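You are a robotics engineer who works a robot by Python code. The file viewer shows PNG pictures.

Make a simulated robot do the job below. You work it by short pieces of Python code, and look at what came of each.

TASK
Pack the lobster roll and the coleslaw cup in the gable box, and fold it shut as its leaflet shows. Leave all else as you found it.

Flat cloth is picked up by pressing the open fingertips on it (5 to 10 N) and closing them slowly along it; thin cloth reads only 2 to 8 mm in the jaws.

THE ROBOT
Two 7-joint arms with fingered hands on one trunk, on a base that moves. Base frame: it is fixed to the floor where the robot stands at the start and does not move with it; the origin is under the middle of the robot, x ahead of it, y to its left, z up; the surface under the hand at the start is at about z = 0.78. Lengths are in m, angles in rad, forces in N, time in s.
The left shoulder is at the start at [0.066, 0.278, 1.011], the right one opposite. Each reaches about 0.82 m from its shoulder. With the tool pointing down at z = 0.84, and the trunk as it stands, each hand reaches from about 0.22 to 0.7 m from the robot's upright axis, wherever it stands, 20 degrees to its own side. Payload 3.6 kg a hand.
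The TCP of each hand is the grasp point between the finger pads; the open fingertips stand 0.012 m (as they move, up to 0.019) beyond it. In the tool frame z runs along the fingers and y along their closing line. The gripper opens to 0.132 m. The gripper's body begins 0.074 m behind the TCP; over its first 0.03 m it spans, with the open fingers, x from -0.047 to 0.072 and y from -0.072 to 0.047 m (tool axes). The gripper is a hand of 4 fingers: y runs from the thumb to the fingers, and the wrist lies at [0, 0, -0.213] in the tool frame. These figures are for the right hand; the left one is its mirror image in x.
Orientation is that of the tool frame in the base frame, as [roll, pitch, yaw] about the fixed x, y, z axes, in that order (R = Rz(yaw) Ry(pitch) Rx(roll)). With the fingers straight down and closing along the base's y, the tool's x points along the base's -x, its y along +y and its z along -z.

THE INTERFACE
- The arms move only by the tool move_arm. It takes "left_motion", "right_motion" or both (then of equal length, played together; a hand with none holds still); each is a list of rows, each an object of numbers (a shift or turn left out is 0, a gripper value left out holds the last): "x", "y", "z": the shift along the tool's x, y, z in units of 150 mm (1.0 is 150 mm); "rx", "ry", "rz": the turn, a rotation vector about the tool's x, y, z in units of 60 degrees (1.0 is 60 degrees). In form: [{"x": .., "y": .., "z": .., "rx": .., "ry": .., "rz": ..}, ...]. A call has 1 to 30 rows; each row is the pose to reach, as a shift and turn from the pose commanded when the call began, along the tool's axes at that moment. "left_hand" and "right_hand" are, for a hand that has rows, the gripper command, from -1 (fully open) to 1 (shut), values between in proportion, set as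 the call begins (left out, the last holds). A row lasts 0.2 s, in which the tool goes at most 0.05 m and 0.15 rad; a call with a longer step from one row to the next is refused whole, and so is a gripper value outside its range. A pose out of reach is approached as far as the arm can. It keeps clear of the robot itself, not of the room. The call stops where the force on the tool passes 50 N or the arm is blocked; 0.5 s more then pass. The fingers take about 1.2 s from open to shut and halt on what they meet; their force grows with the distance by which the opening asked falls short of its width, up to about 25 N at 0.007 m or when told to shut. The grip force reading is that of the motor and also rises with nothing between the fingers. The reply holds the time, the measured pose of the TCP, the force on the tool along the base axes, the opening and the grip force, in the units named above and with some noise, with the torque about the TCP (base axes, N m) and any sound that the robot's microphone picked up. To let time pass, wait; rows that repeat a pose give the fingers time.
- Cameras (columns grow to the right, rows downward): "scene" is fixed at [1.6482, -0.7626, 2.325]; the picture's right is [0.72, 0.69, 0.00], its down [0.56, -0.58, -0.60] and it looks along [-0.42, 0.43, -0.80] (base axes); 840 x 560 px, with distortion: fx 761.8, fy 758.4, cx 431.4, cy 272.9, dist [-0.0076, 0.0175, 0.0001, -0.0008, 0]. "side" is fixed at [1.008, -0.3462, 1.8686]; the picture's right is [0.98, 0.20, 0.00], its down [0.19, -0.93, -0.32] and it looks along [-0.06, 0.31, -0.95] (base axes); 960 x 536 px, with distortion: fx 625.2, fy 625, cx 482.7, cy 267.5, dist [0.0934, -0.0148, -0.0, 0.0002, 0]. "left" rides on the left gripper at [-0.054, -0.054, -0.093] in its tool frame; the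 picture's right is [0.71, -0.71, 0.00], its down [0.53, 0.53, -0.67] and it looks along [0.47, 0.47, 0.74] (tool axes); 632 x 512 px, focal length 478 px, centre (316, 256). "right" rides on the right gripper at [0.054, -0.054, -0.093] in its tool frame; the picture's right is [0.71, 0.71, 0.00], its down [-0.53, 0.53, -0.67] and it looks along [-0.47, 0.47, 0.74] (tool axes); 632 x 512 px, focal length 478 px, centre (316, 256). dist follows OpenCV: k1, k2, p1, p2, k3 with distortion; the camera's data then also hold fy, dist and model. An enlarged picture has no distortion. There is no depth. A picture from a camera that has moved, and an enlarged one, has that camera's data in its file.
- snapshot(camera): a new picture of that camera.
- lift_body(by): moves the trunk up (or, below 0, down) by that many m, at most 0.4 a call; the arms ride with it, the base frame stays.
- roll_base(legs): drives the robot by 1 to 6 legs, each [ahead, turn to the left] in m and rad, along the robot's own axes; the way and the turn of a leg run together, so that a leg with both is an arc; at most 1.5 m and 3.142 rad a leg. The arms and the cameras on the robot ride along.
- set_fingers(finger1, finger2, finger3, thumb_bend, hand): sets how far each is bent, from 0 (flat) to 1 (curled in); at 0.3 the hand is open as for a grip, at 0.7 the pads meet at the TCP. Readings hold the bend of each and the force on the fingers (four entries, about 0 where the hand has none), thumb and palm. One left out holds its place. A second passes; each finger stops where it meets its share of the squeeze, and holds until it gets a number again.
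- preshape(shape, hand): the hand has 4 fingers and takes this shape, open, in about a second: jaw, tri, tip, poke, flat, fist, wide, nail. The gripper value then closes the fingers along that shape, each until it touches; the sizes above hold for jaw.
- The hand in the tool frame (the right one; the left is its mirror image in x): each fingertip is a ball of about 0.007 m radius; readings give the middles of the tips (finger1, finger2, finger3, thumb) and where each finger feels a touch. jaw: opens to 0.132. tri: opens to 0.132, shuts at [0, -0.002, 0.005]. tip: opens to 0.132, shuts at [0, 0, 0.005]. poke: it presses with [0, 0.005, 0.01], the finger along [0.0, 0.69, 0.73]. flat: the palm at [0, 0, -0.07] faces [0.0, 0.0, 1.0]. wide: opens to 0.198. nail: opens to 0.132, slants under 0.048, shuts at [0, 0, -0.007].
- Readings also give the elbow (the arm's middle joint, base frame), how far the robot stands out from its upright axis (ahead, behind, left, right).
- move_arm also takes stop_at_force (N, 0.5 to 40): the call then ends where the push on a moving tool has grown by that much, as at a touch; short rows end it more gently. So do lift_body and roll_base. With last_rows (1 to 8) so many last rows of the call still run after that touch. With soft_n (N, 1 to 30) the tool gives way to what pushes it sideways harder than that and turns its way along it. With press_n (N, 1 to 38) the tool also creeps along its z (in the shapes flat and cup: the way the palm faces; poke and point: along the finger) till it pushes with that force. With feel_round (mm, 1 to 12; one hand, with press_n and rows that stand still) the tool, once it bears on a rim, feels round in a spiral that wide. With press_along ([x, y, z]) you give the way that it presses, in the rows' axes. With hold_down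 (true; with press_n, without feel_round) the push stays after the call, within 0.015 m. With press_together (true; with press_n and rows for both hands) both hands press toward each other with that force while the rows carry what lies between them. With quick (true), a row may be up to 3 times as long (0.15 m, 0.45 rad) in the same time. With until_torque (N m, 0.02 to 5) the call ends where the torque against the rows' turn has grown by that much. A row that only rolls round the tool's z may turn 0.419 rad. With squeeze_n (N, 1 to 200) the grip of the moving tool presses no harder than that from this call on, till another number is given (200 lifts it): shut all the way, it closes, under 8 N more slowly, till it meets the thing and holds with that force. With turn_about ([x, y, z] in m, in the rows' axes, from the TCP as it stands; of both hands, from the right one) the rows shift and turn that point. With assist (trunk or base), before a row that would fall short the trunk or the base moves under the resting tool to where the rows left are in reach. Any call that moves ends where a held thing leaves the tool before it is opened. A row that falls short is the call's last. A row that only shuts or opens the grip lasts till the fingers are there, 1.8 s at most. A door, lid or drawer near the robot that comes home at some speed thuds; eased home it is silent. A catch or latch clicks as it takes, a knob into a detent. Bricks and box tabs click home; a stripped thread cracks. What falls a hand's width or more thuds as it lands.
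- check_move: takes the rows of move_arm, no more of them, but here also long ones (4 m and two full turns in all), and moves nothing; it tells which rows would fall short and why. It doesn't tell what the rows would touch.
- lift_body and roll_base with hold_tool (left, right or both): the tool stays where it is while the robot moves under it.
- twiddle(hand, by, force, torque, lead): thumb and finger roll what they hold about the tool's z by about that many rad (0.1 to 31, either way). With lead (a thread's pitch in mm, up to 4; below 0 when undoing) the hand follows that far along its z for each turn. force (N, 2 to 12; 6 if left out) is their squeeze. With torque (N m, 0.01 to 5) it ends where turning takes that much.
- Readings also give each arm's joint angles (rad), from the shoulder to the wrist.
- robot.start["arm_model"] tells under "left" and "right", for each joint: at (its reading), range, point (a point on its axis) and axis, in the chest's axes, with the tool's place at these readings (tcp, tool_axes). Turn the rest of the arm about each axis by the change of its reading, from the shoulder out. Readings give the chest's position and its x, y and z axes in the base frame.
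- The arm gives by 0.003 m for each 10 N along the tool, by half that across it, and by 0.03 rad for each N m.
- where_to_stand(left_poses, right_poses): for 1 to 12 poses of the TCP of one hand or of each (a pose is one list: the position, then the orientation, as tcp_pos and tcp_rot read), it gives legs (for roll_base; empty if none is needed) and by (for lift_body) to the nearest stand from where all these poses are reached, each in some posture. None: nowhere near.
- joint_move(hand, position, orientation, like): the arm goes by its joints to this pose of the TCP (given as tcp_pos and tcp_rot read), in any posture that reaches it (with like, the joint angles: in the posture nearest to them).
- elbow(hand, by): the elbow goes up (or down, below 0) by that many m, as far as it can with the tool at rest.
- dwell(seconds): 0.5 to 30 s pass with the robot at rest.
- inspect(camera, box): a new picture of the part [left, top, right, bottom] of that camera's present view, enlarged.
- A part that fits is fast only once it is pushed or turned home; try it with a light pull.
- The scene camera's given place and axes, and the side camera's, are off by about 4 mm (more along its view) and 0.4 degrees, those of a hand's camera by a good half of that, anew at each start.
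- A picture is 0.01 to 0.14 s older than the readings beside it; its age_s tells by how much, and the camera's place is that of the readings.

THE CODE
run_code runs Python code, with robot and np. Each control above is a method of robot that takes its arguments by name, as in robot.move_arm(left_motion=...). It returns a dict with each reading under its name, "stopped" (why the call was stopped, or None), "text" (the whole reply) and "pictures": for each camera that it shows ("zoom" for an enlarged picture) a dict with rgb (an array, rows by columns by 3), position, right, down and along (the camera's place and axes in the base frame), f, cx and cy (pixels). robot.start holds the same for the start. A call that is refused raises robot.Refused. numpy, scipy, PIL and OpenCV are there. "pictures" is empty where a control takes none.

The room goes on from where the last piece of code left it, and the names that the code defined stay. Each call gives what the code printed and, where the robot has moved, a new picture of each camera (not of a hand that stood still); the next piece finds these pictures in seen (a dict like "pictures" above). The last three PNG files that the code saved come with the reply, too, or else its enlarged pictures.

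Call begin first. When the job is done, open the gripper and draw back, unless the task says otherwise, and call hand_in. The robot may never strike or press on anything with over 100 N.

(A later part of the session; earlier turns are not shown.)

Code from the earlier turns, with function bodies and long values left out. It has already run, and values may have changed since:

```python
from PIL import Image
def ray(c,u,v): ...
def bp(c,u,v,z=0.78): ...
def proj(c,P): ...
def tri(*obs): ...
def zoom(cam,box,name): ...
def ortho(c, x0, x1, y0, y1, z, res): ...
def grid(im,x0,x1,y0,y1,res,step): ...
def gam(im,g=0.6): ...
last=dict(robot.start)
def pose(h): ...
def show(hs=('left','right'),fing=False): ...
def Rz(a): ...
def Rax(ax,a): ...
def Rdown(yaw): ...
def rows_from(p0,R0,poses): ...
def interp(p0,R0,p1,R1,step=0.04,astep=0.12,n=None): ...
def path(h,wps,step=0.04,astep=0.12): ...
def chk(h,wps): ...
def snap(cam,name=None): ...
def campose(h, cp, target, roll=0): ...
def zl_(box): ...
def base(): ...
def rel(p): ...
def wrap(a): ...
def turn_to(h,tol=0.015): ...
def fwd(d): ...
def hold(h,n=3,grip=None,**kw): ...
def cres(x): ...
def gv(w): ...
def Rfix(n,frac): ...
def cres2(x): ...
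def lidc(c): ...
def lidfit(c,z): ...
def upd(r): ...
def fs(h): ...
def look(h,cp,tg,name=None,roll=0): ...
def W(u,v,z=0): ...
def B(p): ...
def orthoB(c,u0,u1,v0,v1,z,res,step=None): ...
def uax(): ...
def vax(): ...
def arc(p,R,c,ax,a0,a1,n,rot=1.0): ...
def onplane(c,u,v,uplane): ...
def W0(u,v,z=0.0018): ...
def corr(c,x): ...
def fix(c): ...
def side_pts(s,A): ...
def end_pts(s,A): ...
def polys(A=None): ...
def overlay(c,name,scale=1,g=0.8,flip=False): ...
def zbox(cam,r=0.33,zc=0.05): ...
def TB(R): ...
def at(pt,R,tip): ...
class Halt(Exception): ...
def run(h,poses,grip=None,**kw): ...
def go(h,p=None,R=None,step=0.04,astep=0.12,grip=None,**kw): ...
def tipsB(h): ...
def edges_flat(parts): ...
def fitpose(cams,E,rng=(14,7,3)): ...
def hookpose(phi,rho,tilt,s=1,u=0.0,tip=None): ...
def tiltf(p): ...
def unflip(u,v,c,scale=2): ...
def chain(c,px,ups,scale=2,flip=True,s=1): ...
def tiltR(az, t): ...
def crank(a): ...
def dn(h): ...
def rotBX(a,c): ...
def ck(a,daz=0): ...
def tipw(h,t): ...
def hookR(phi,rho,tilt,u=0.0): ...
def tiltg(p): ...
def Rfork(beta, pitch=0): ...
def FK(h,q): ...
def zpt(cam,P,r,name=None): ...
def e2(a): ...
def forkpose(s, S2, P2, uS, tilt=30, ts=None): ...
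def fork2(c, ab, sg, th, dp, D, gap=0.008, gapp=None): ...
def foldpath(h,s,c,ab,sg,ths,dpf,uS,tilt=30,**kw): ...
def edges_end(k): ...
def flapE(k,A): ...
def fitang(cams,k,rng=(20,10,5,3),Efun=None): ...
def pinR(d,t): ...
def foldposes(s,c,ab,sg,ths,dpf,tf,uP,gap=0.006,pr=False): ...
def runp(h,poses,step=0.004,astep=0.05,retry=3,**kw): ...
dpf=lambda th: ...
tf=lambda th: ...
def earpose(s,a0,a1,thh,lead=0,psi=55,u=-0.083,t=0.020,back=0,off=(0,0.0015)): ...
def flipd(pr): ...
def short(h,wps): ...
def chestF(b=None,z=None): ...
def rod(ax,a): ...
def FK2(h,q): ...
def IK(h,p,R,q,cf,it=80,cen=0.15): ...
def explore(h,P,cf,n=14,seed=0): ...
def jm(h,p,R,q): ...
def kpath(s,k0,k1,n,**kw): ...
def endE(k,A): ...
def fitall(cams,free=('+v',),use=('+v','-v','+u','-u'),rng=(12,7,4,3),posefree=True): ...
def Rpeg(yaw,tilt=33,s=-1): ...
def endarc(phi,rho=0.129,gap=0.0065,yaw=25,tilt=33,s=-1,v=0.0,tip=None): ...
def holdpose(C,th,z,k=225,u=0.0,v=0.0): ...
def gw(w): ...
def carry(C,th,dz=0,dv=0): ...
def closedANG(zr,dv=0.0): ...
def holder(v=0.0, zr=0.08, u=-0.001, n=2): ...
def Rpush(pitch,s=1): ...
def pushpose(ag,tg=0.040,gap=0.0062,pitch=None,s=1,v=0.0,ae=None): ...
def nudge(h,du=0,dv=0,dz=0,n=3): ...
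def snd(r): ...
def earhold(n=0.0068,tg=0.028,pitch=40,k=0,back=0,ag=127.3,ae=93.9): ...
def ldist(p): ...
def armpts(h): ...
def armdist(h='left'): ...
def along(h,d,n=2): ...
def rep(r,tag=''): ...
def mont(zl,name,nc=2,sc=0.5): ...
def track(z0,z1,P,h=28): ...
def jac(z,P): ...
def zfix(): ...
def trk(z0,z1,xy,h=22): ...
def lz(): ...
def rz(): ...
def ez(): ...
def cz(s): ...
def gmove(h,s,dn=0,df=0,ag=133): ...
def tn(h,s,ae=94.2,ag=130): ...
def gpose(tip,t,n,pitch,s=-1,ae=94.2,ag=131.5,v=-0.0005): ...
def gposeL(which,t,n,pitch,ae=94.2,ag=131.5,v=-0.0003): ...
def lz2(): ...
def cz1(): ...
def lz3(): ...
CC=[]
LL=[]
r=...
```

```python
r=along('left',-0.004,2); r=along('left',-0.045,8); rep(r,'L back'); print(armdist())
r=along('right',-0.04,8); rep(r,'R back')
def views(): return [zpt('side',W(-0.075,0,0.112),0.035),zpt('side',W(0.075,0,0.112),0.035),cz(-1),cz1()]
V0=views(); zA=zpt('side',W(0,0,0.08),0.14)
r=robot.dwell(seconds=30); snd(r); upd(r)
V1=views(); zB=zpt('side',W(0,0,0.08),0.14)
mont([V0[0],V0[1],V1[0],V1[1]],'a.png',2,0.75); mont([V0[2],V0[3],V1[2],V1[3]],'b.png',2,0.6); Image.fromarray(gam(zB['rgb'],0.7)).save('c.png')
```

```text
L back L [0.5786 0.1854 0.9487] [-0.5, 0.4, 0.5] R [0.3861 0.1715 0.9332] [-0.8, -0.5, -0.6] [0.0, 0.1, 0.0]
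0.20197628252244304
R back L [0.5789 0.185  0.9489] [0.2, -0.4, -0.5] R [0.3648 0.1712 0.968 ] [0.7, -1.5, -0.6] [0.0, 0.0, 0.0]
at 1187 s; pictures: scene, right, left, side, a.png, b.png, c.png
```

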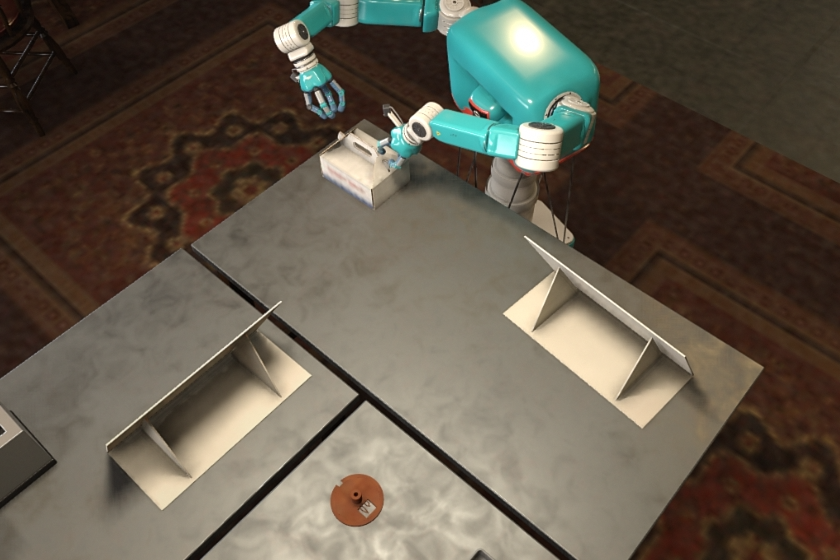

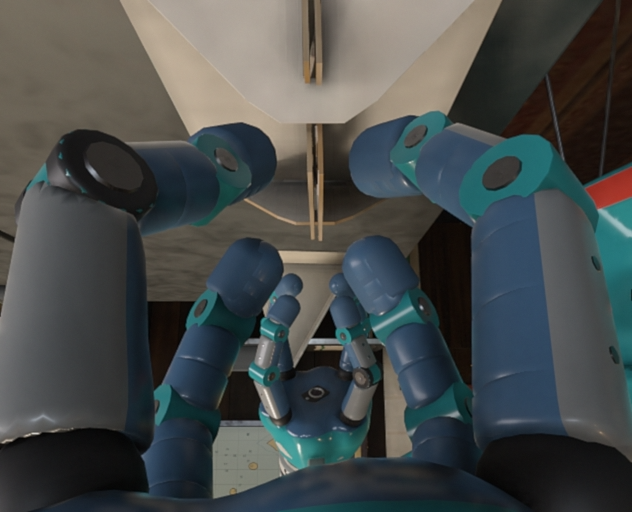

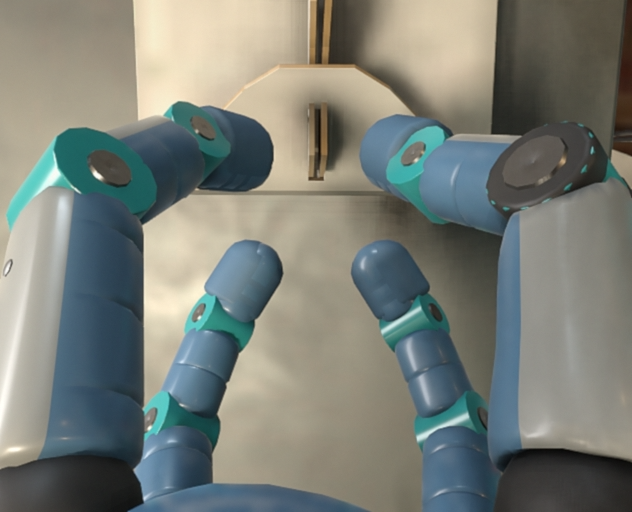

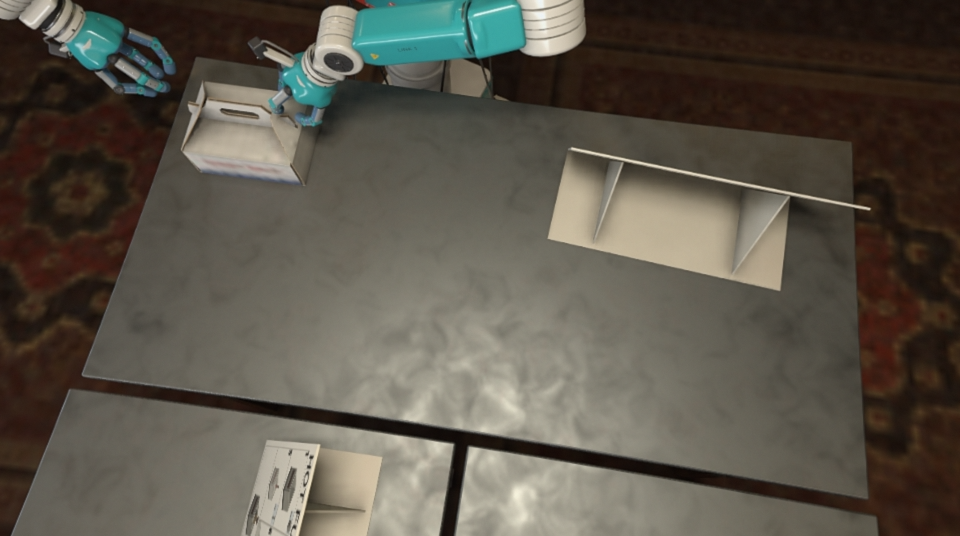

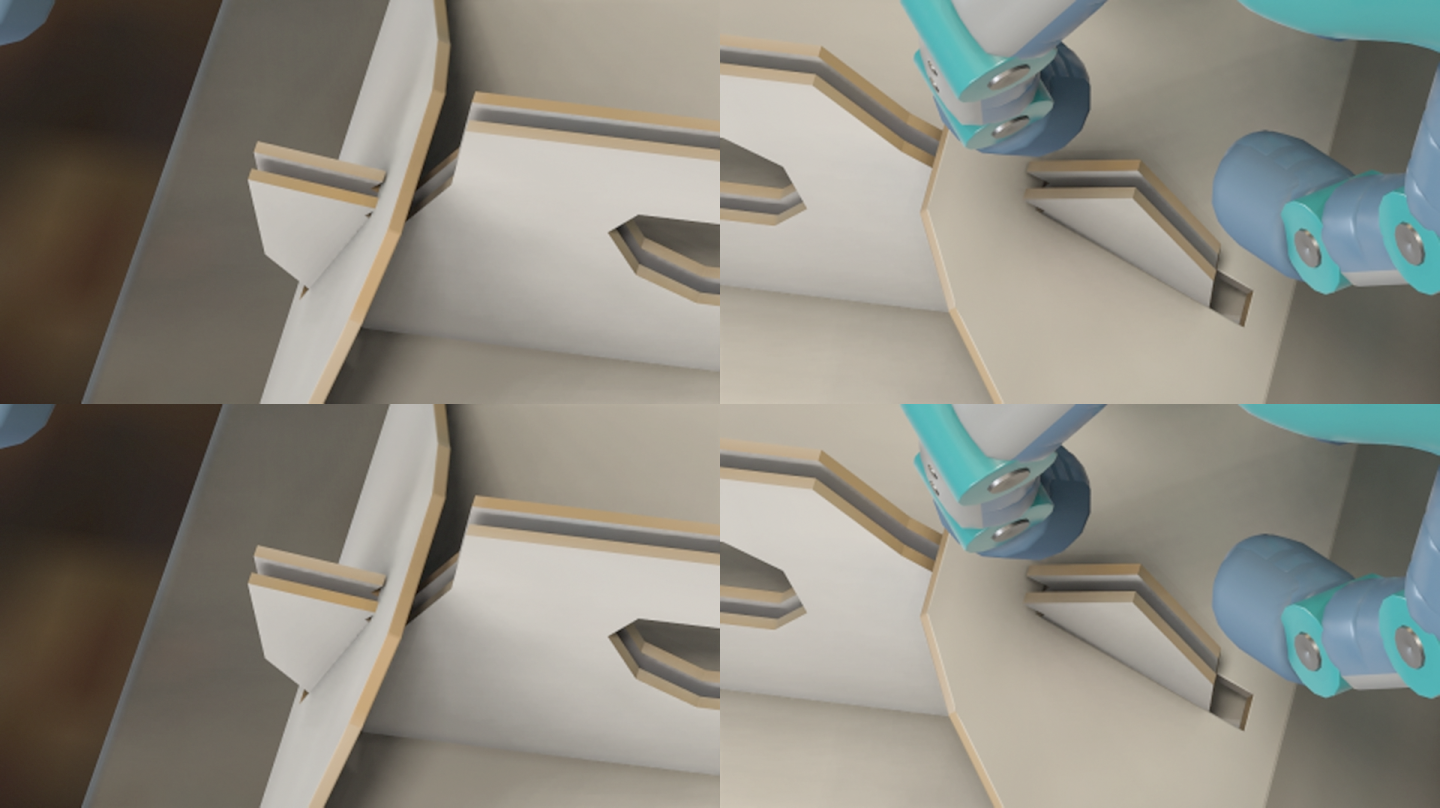

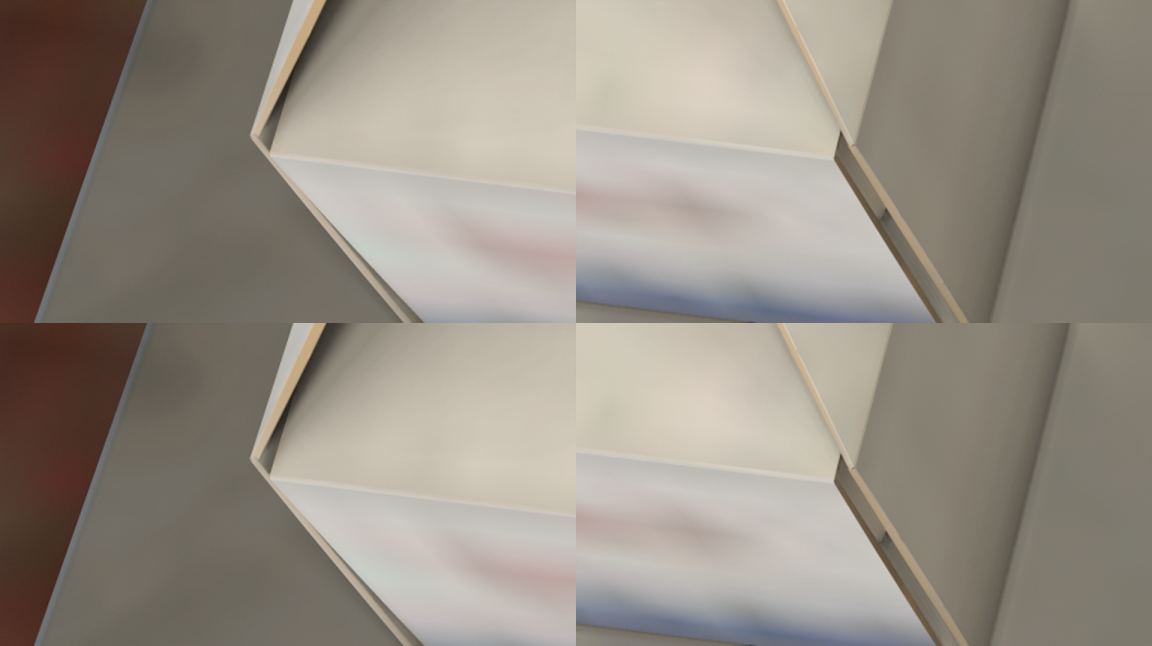

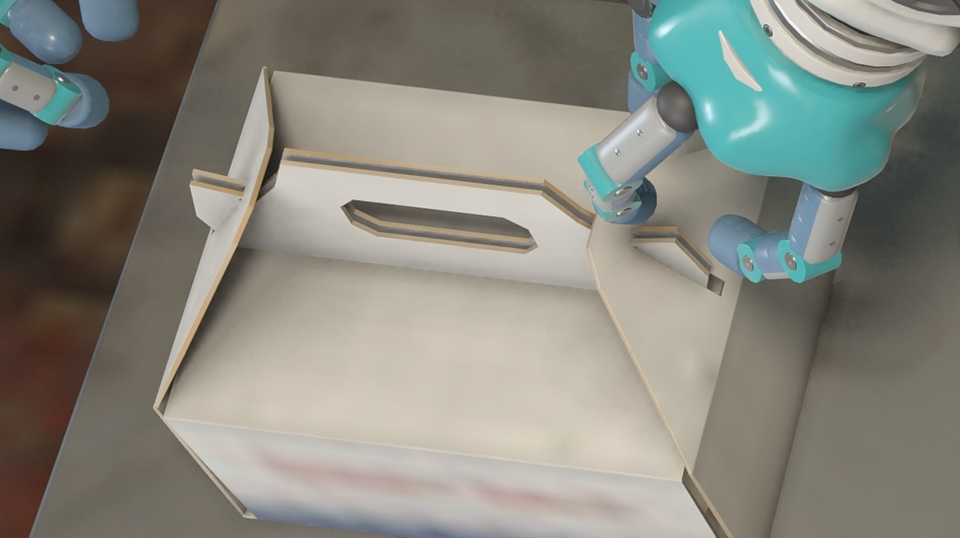

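```python
P0=robot.start['pictures']; sn=robot.snapshot(camera='scene')['pictures']['scene']; sd_=robot.snapshot(camera='side')['pictures']['side']
Image.fromarray(np.vstack([P0['scene']['rgb'],sn['rgb']])).save('a.png')
Image.fromarray(np.vstack([P0['side']['rgb'],sd_['rgb']])).save('b.png')
```

```text
at 1187 s; pictures: a.png, b.png
```

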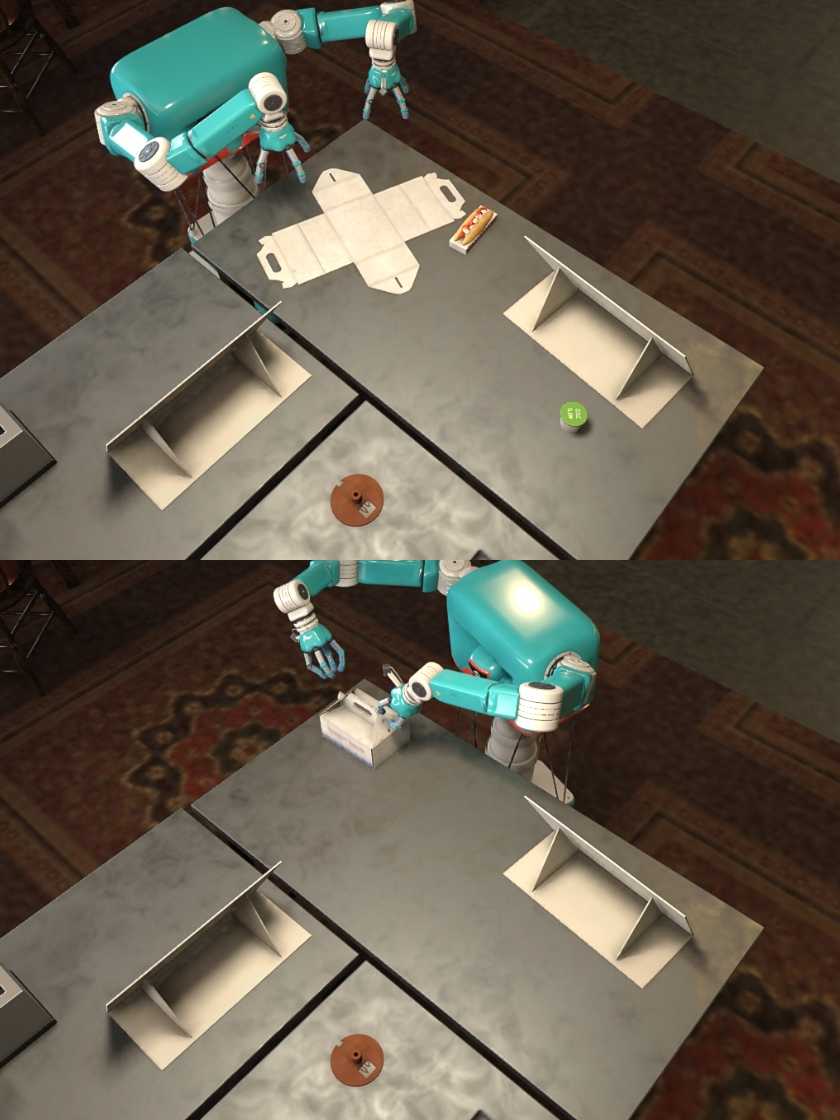

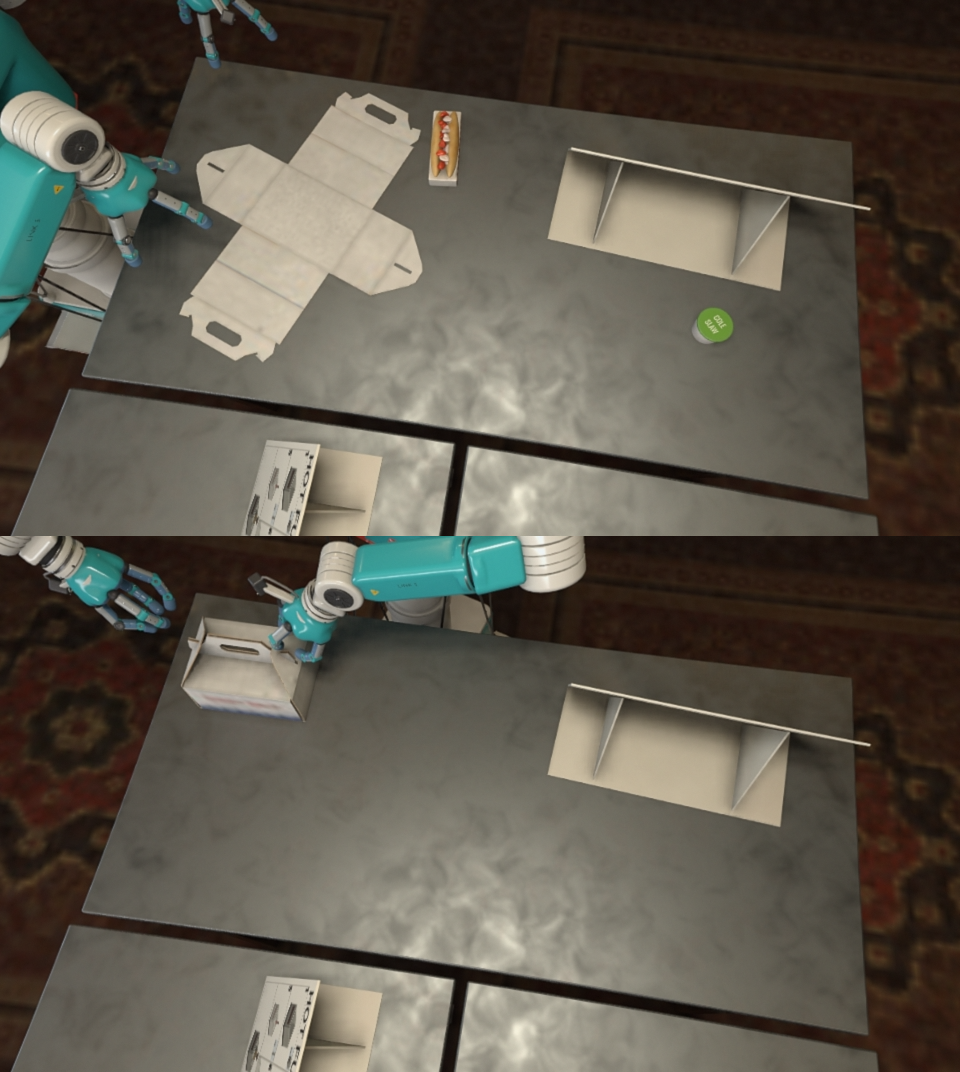

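```python
r=upd(robot.lift_body(by=0.14)); print(r['stopped'],r['left_tcp_pos'],r['right_tcp_pos'],round(armdist(),3)); snd(r)
r=along('right',-0.04,6); print(r['stopped'],r['right_tcp_pos'])
r=upd(robot.preshape(shape='jaw',hand='left')); print(r['stopped'])
r=upd(robot.move_arm(left_motion=[dict(x=0)]*6,right_motion=[dict(x=0)]*6,left_hand=-1,right_hand=-1)); snd(r)
print(r['stopped'],r['left_tcp_pos'],r['right_tcp_pos'],r['left_grip_width'],r['right_grip_width'],r['left_contact_force'],r['right_contact_force'])
r=upd(robot.dwell(seconds=30)); snd(r)
V2=views(); zB=zpt('side',W(0,0,0.08),0.15); zC=zpt('scene',W(0,0,0.08),0.15)
mont([V1[0],V1[1],V2[0],V2[1]],'a.png',2,0.75); Image.fromarray(gam(zB['rgb'],0.7)).save('b.png'); Image.fromarray(gam(zC['rgb'],0.7)).save('c.png')
```

```text
None [0.5784, 0.1844, 1.0884] [0.3637, 0.1707, 1.1057] 0.227
None [0.3424, 0.1684, 1.1405]
None
None [0.5791, 0.1844, 1.0885] [0.3424, 0.1679, 1.1401] 0.1314 0.1312 [0.3, -0.6, 0.5] [0.0, 0.0, -0.2]
at 1225 s; pictures: scene, right, left, side, a.png, b.png, c.png
```

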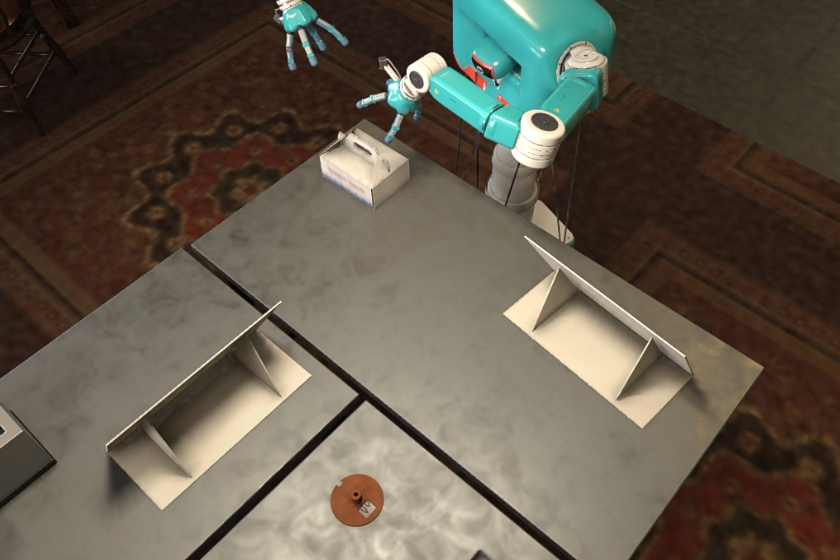

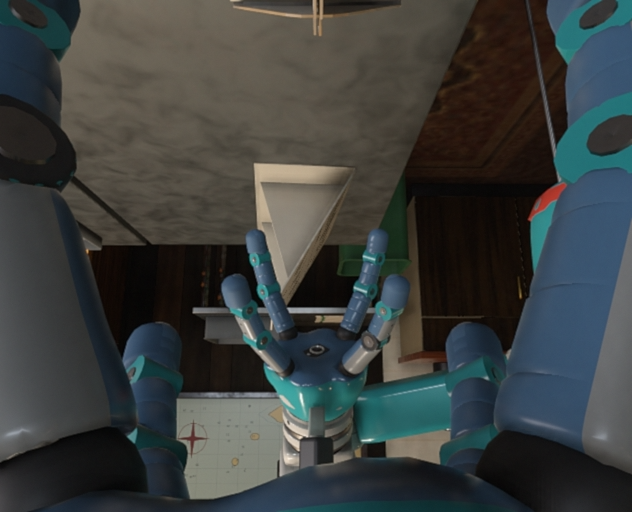

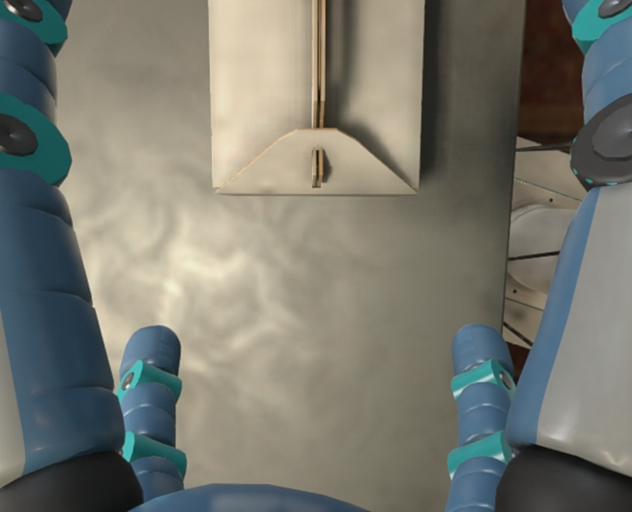

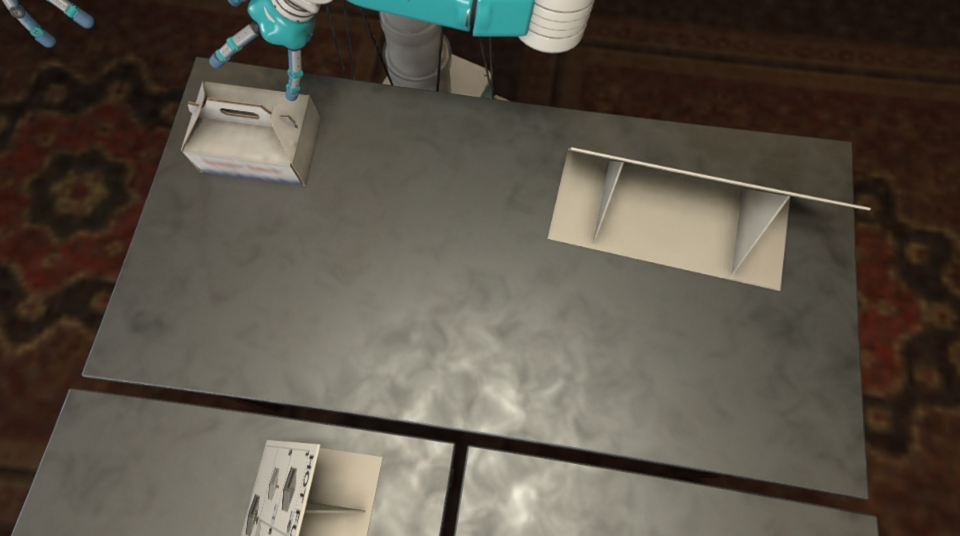

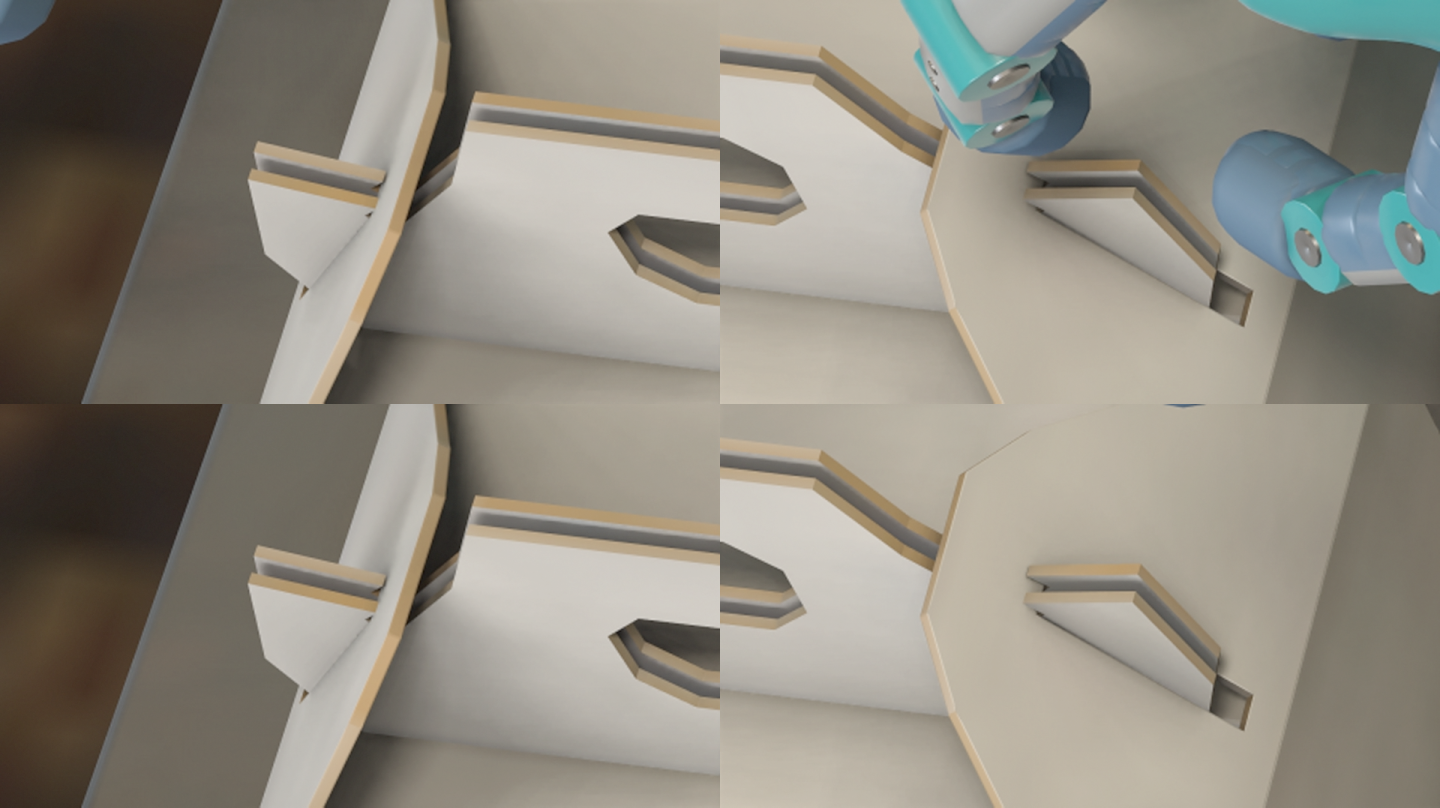

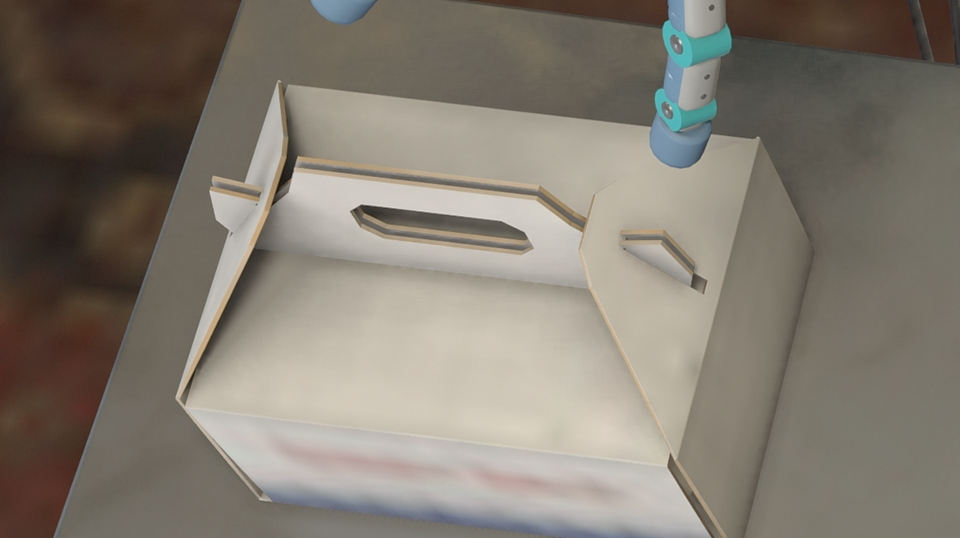

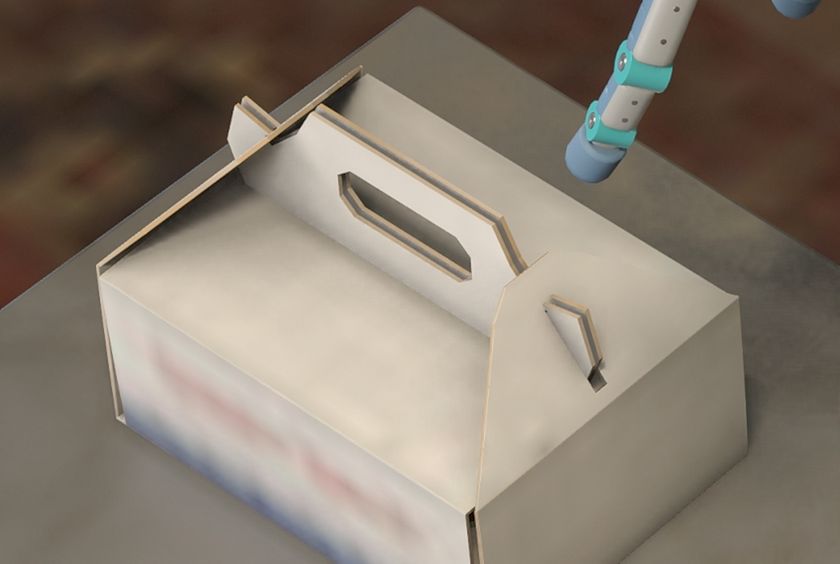

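Request:
hand_in()

```text
Handed in.
```

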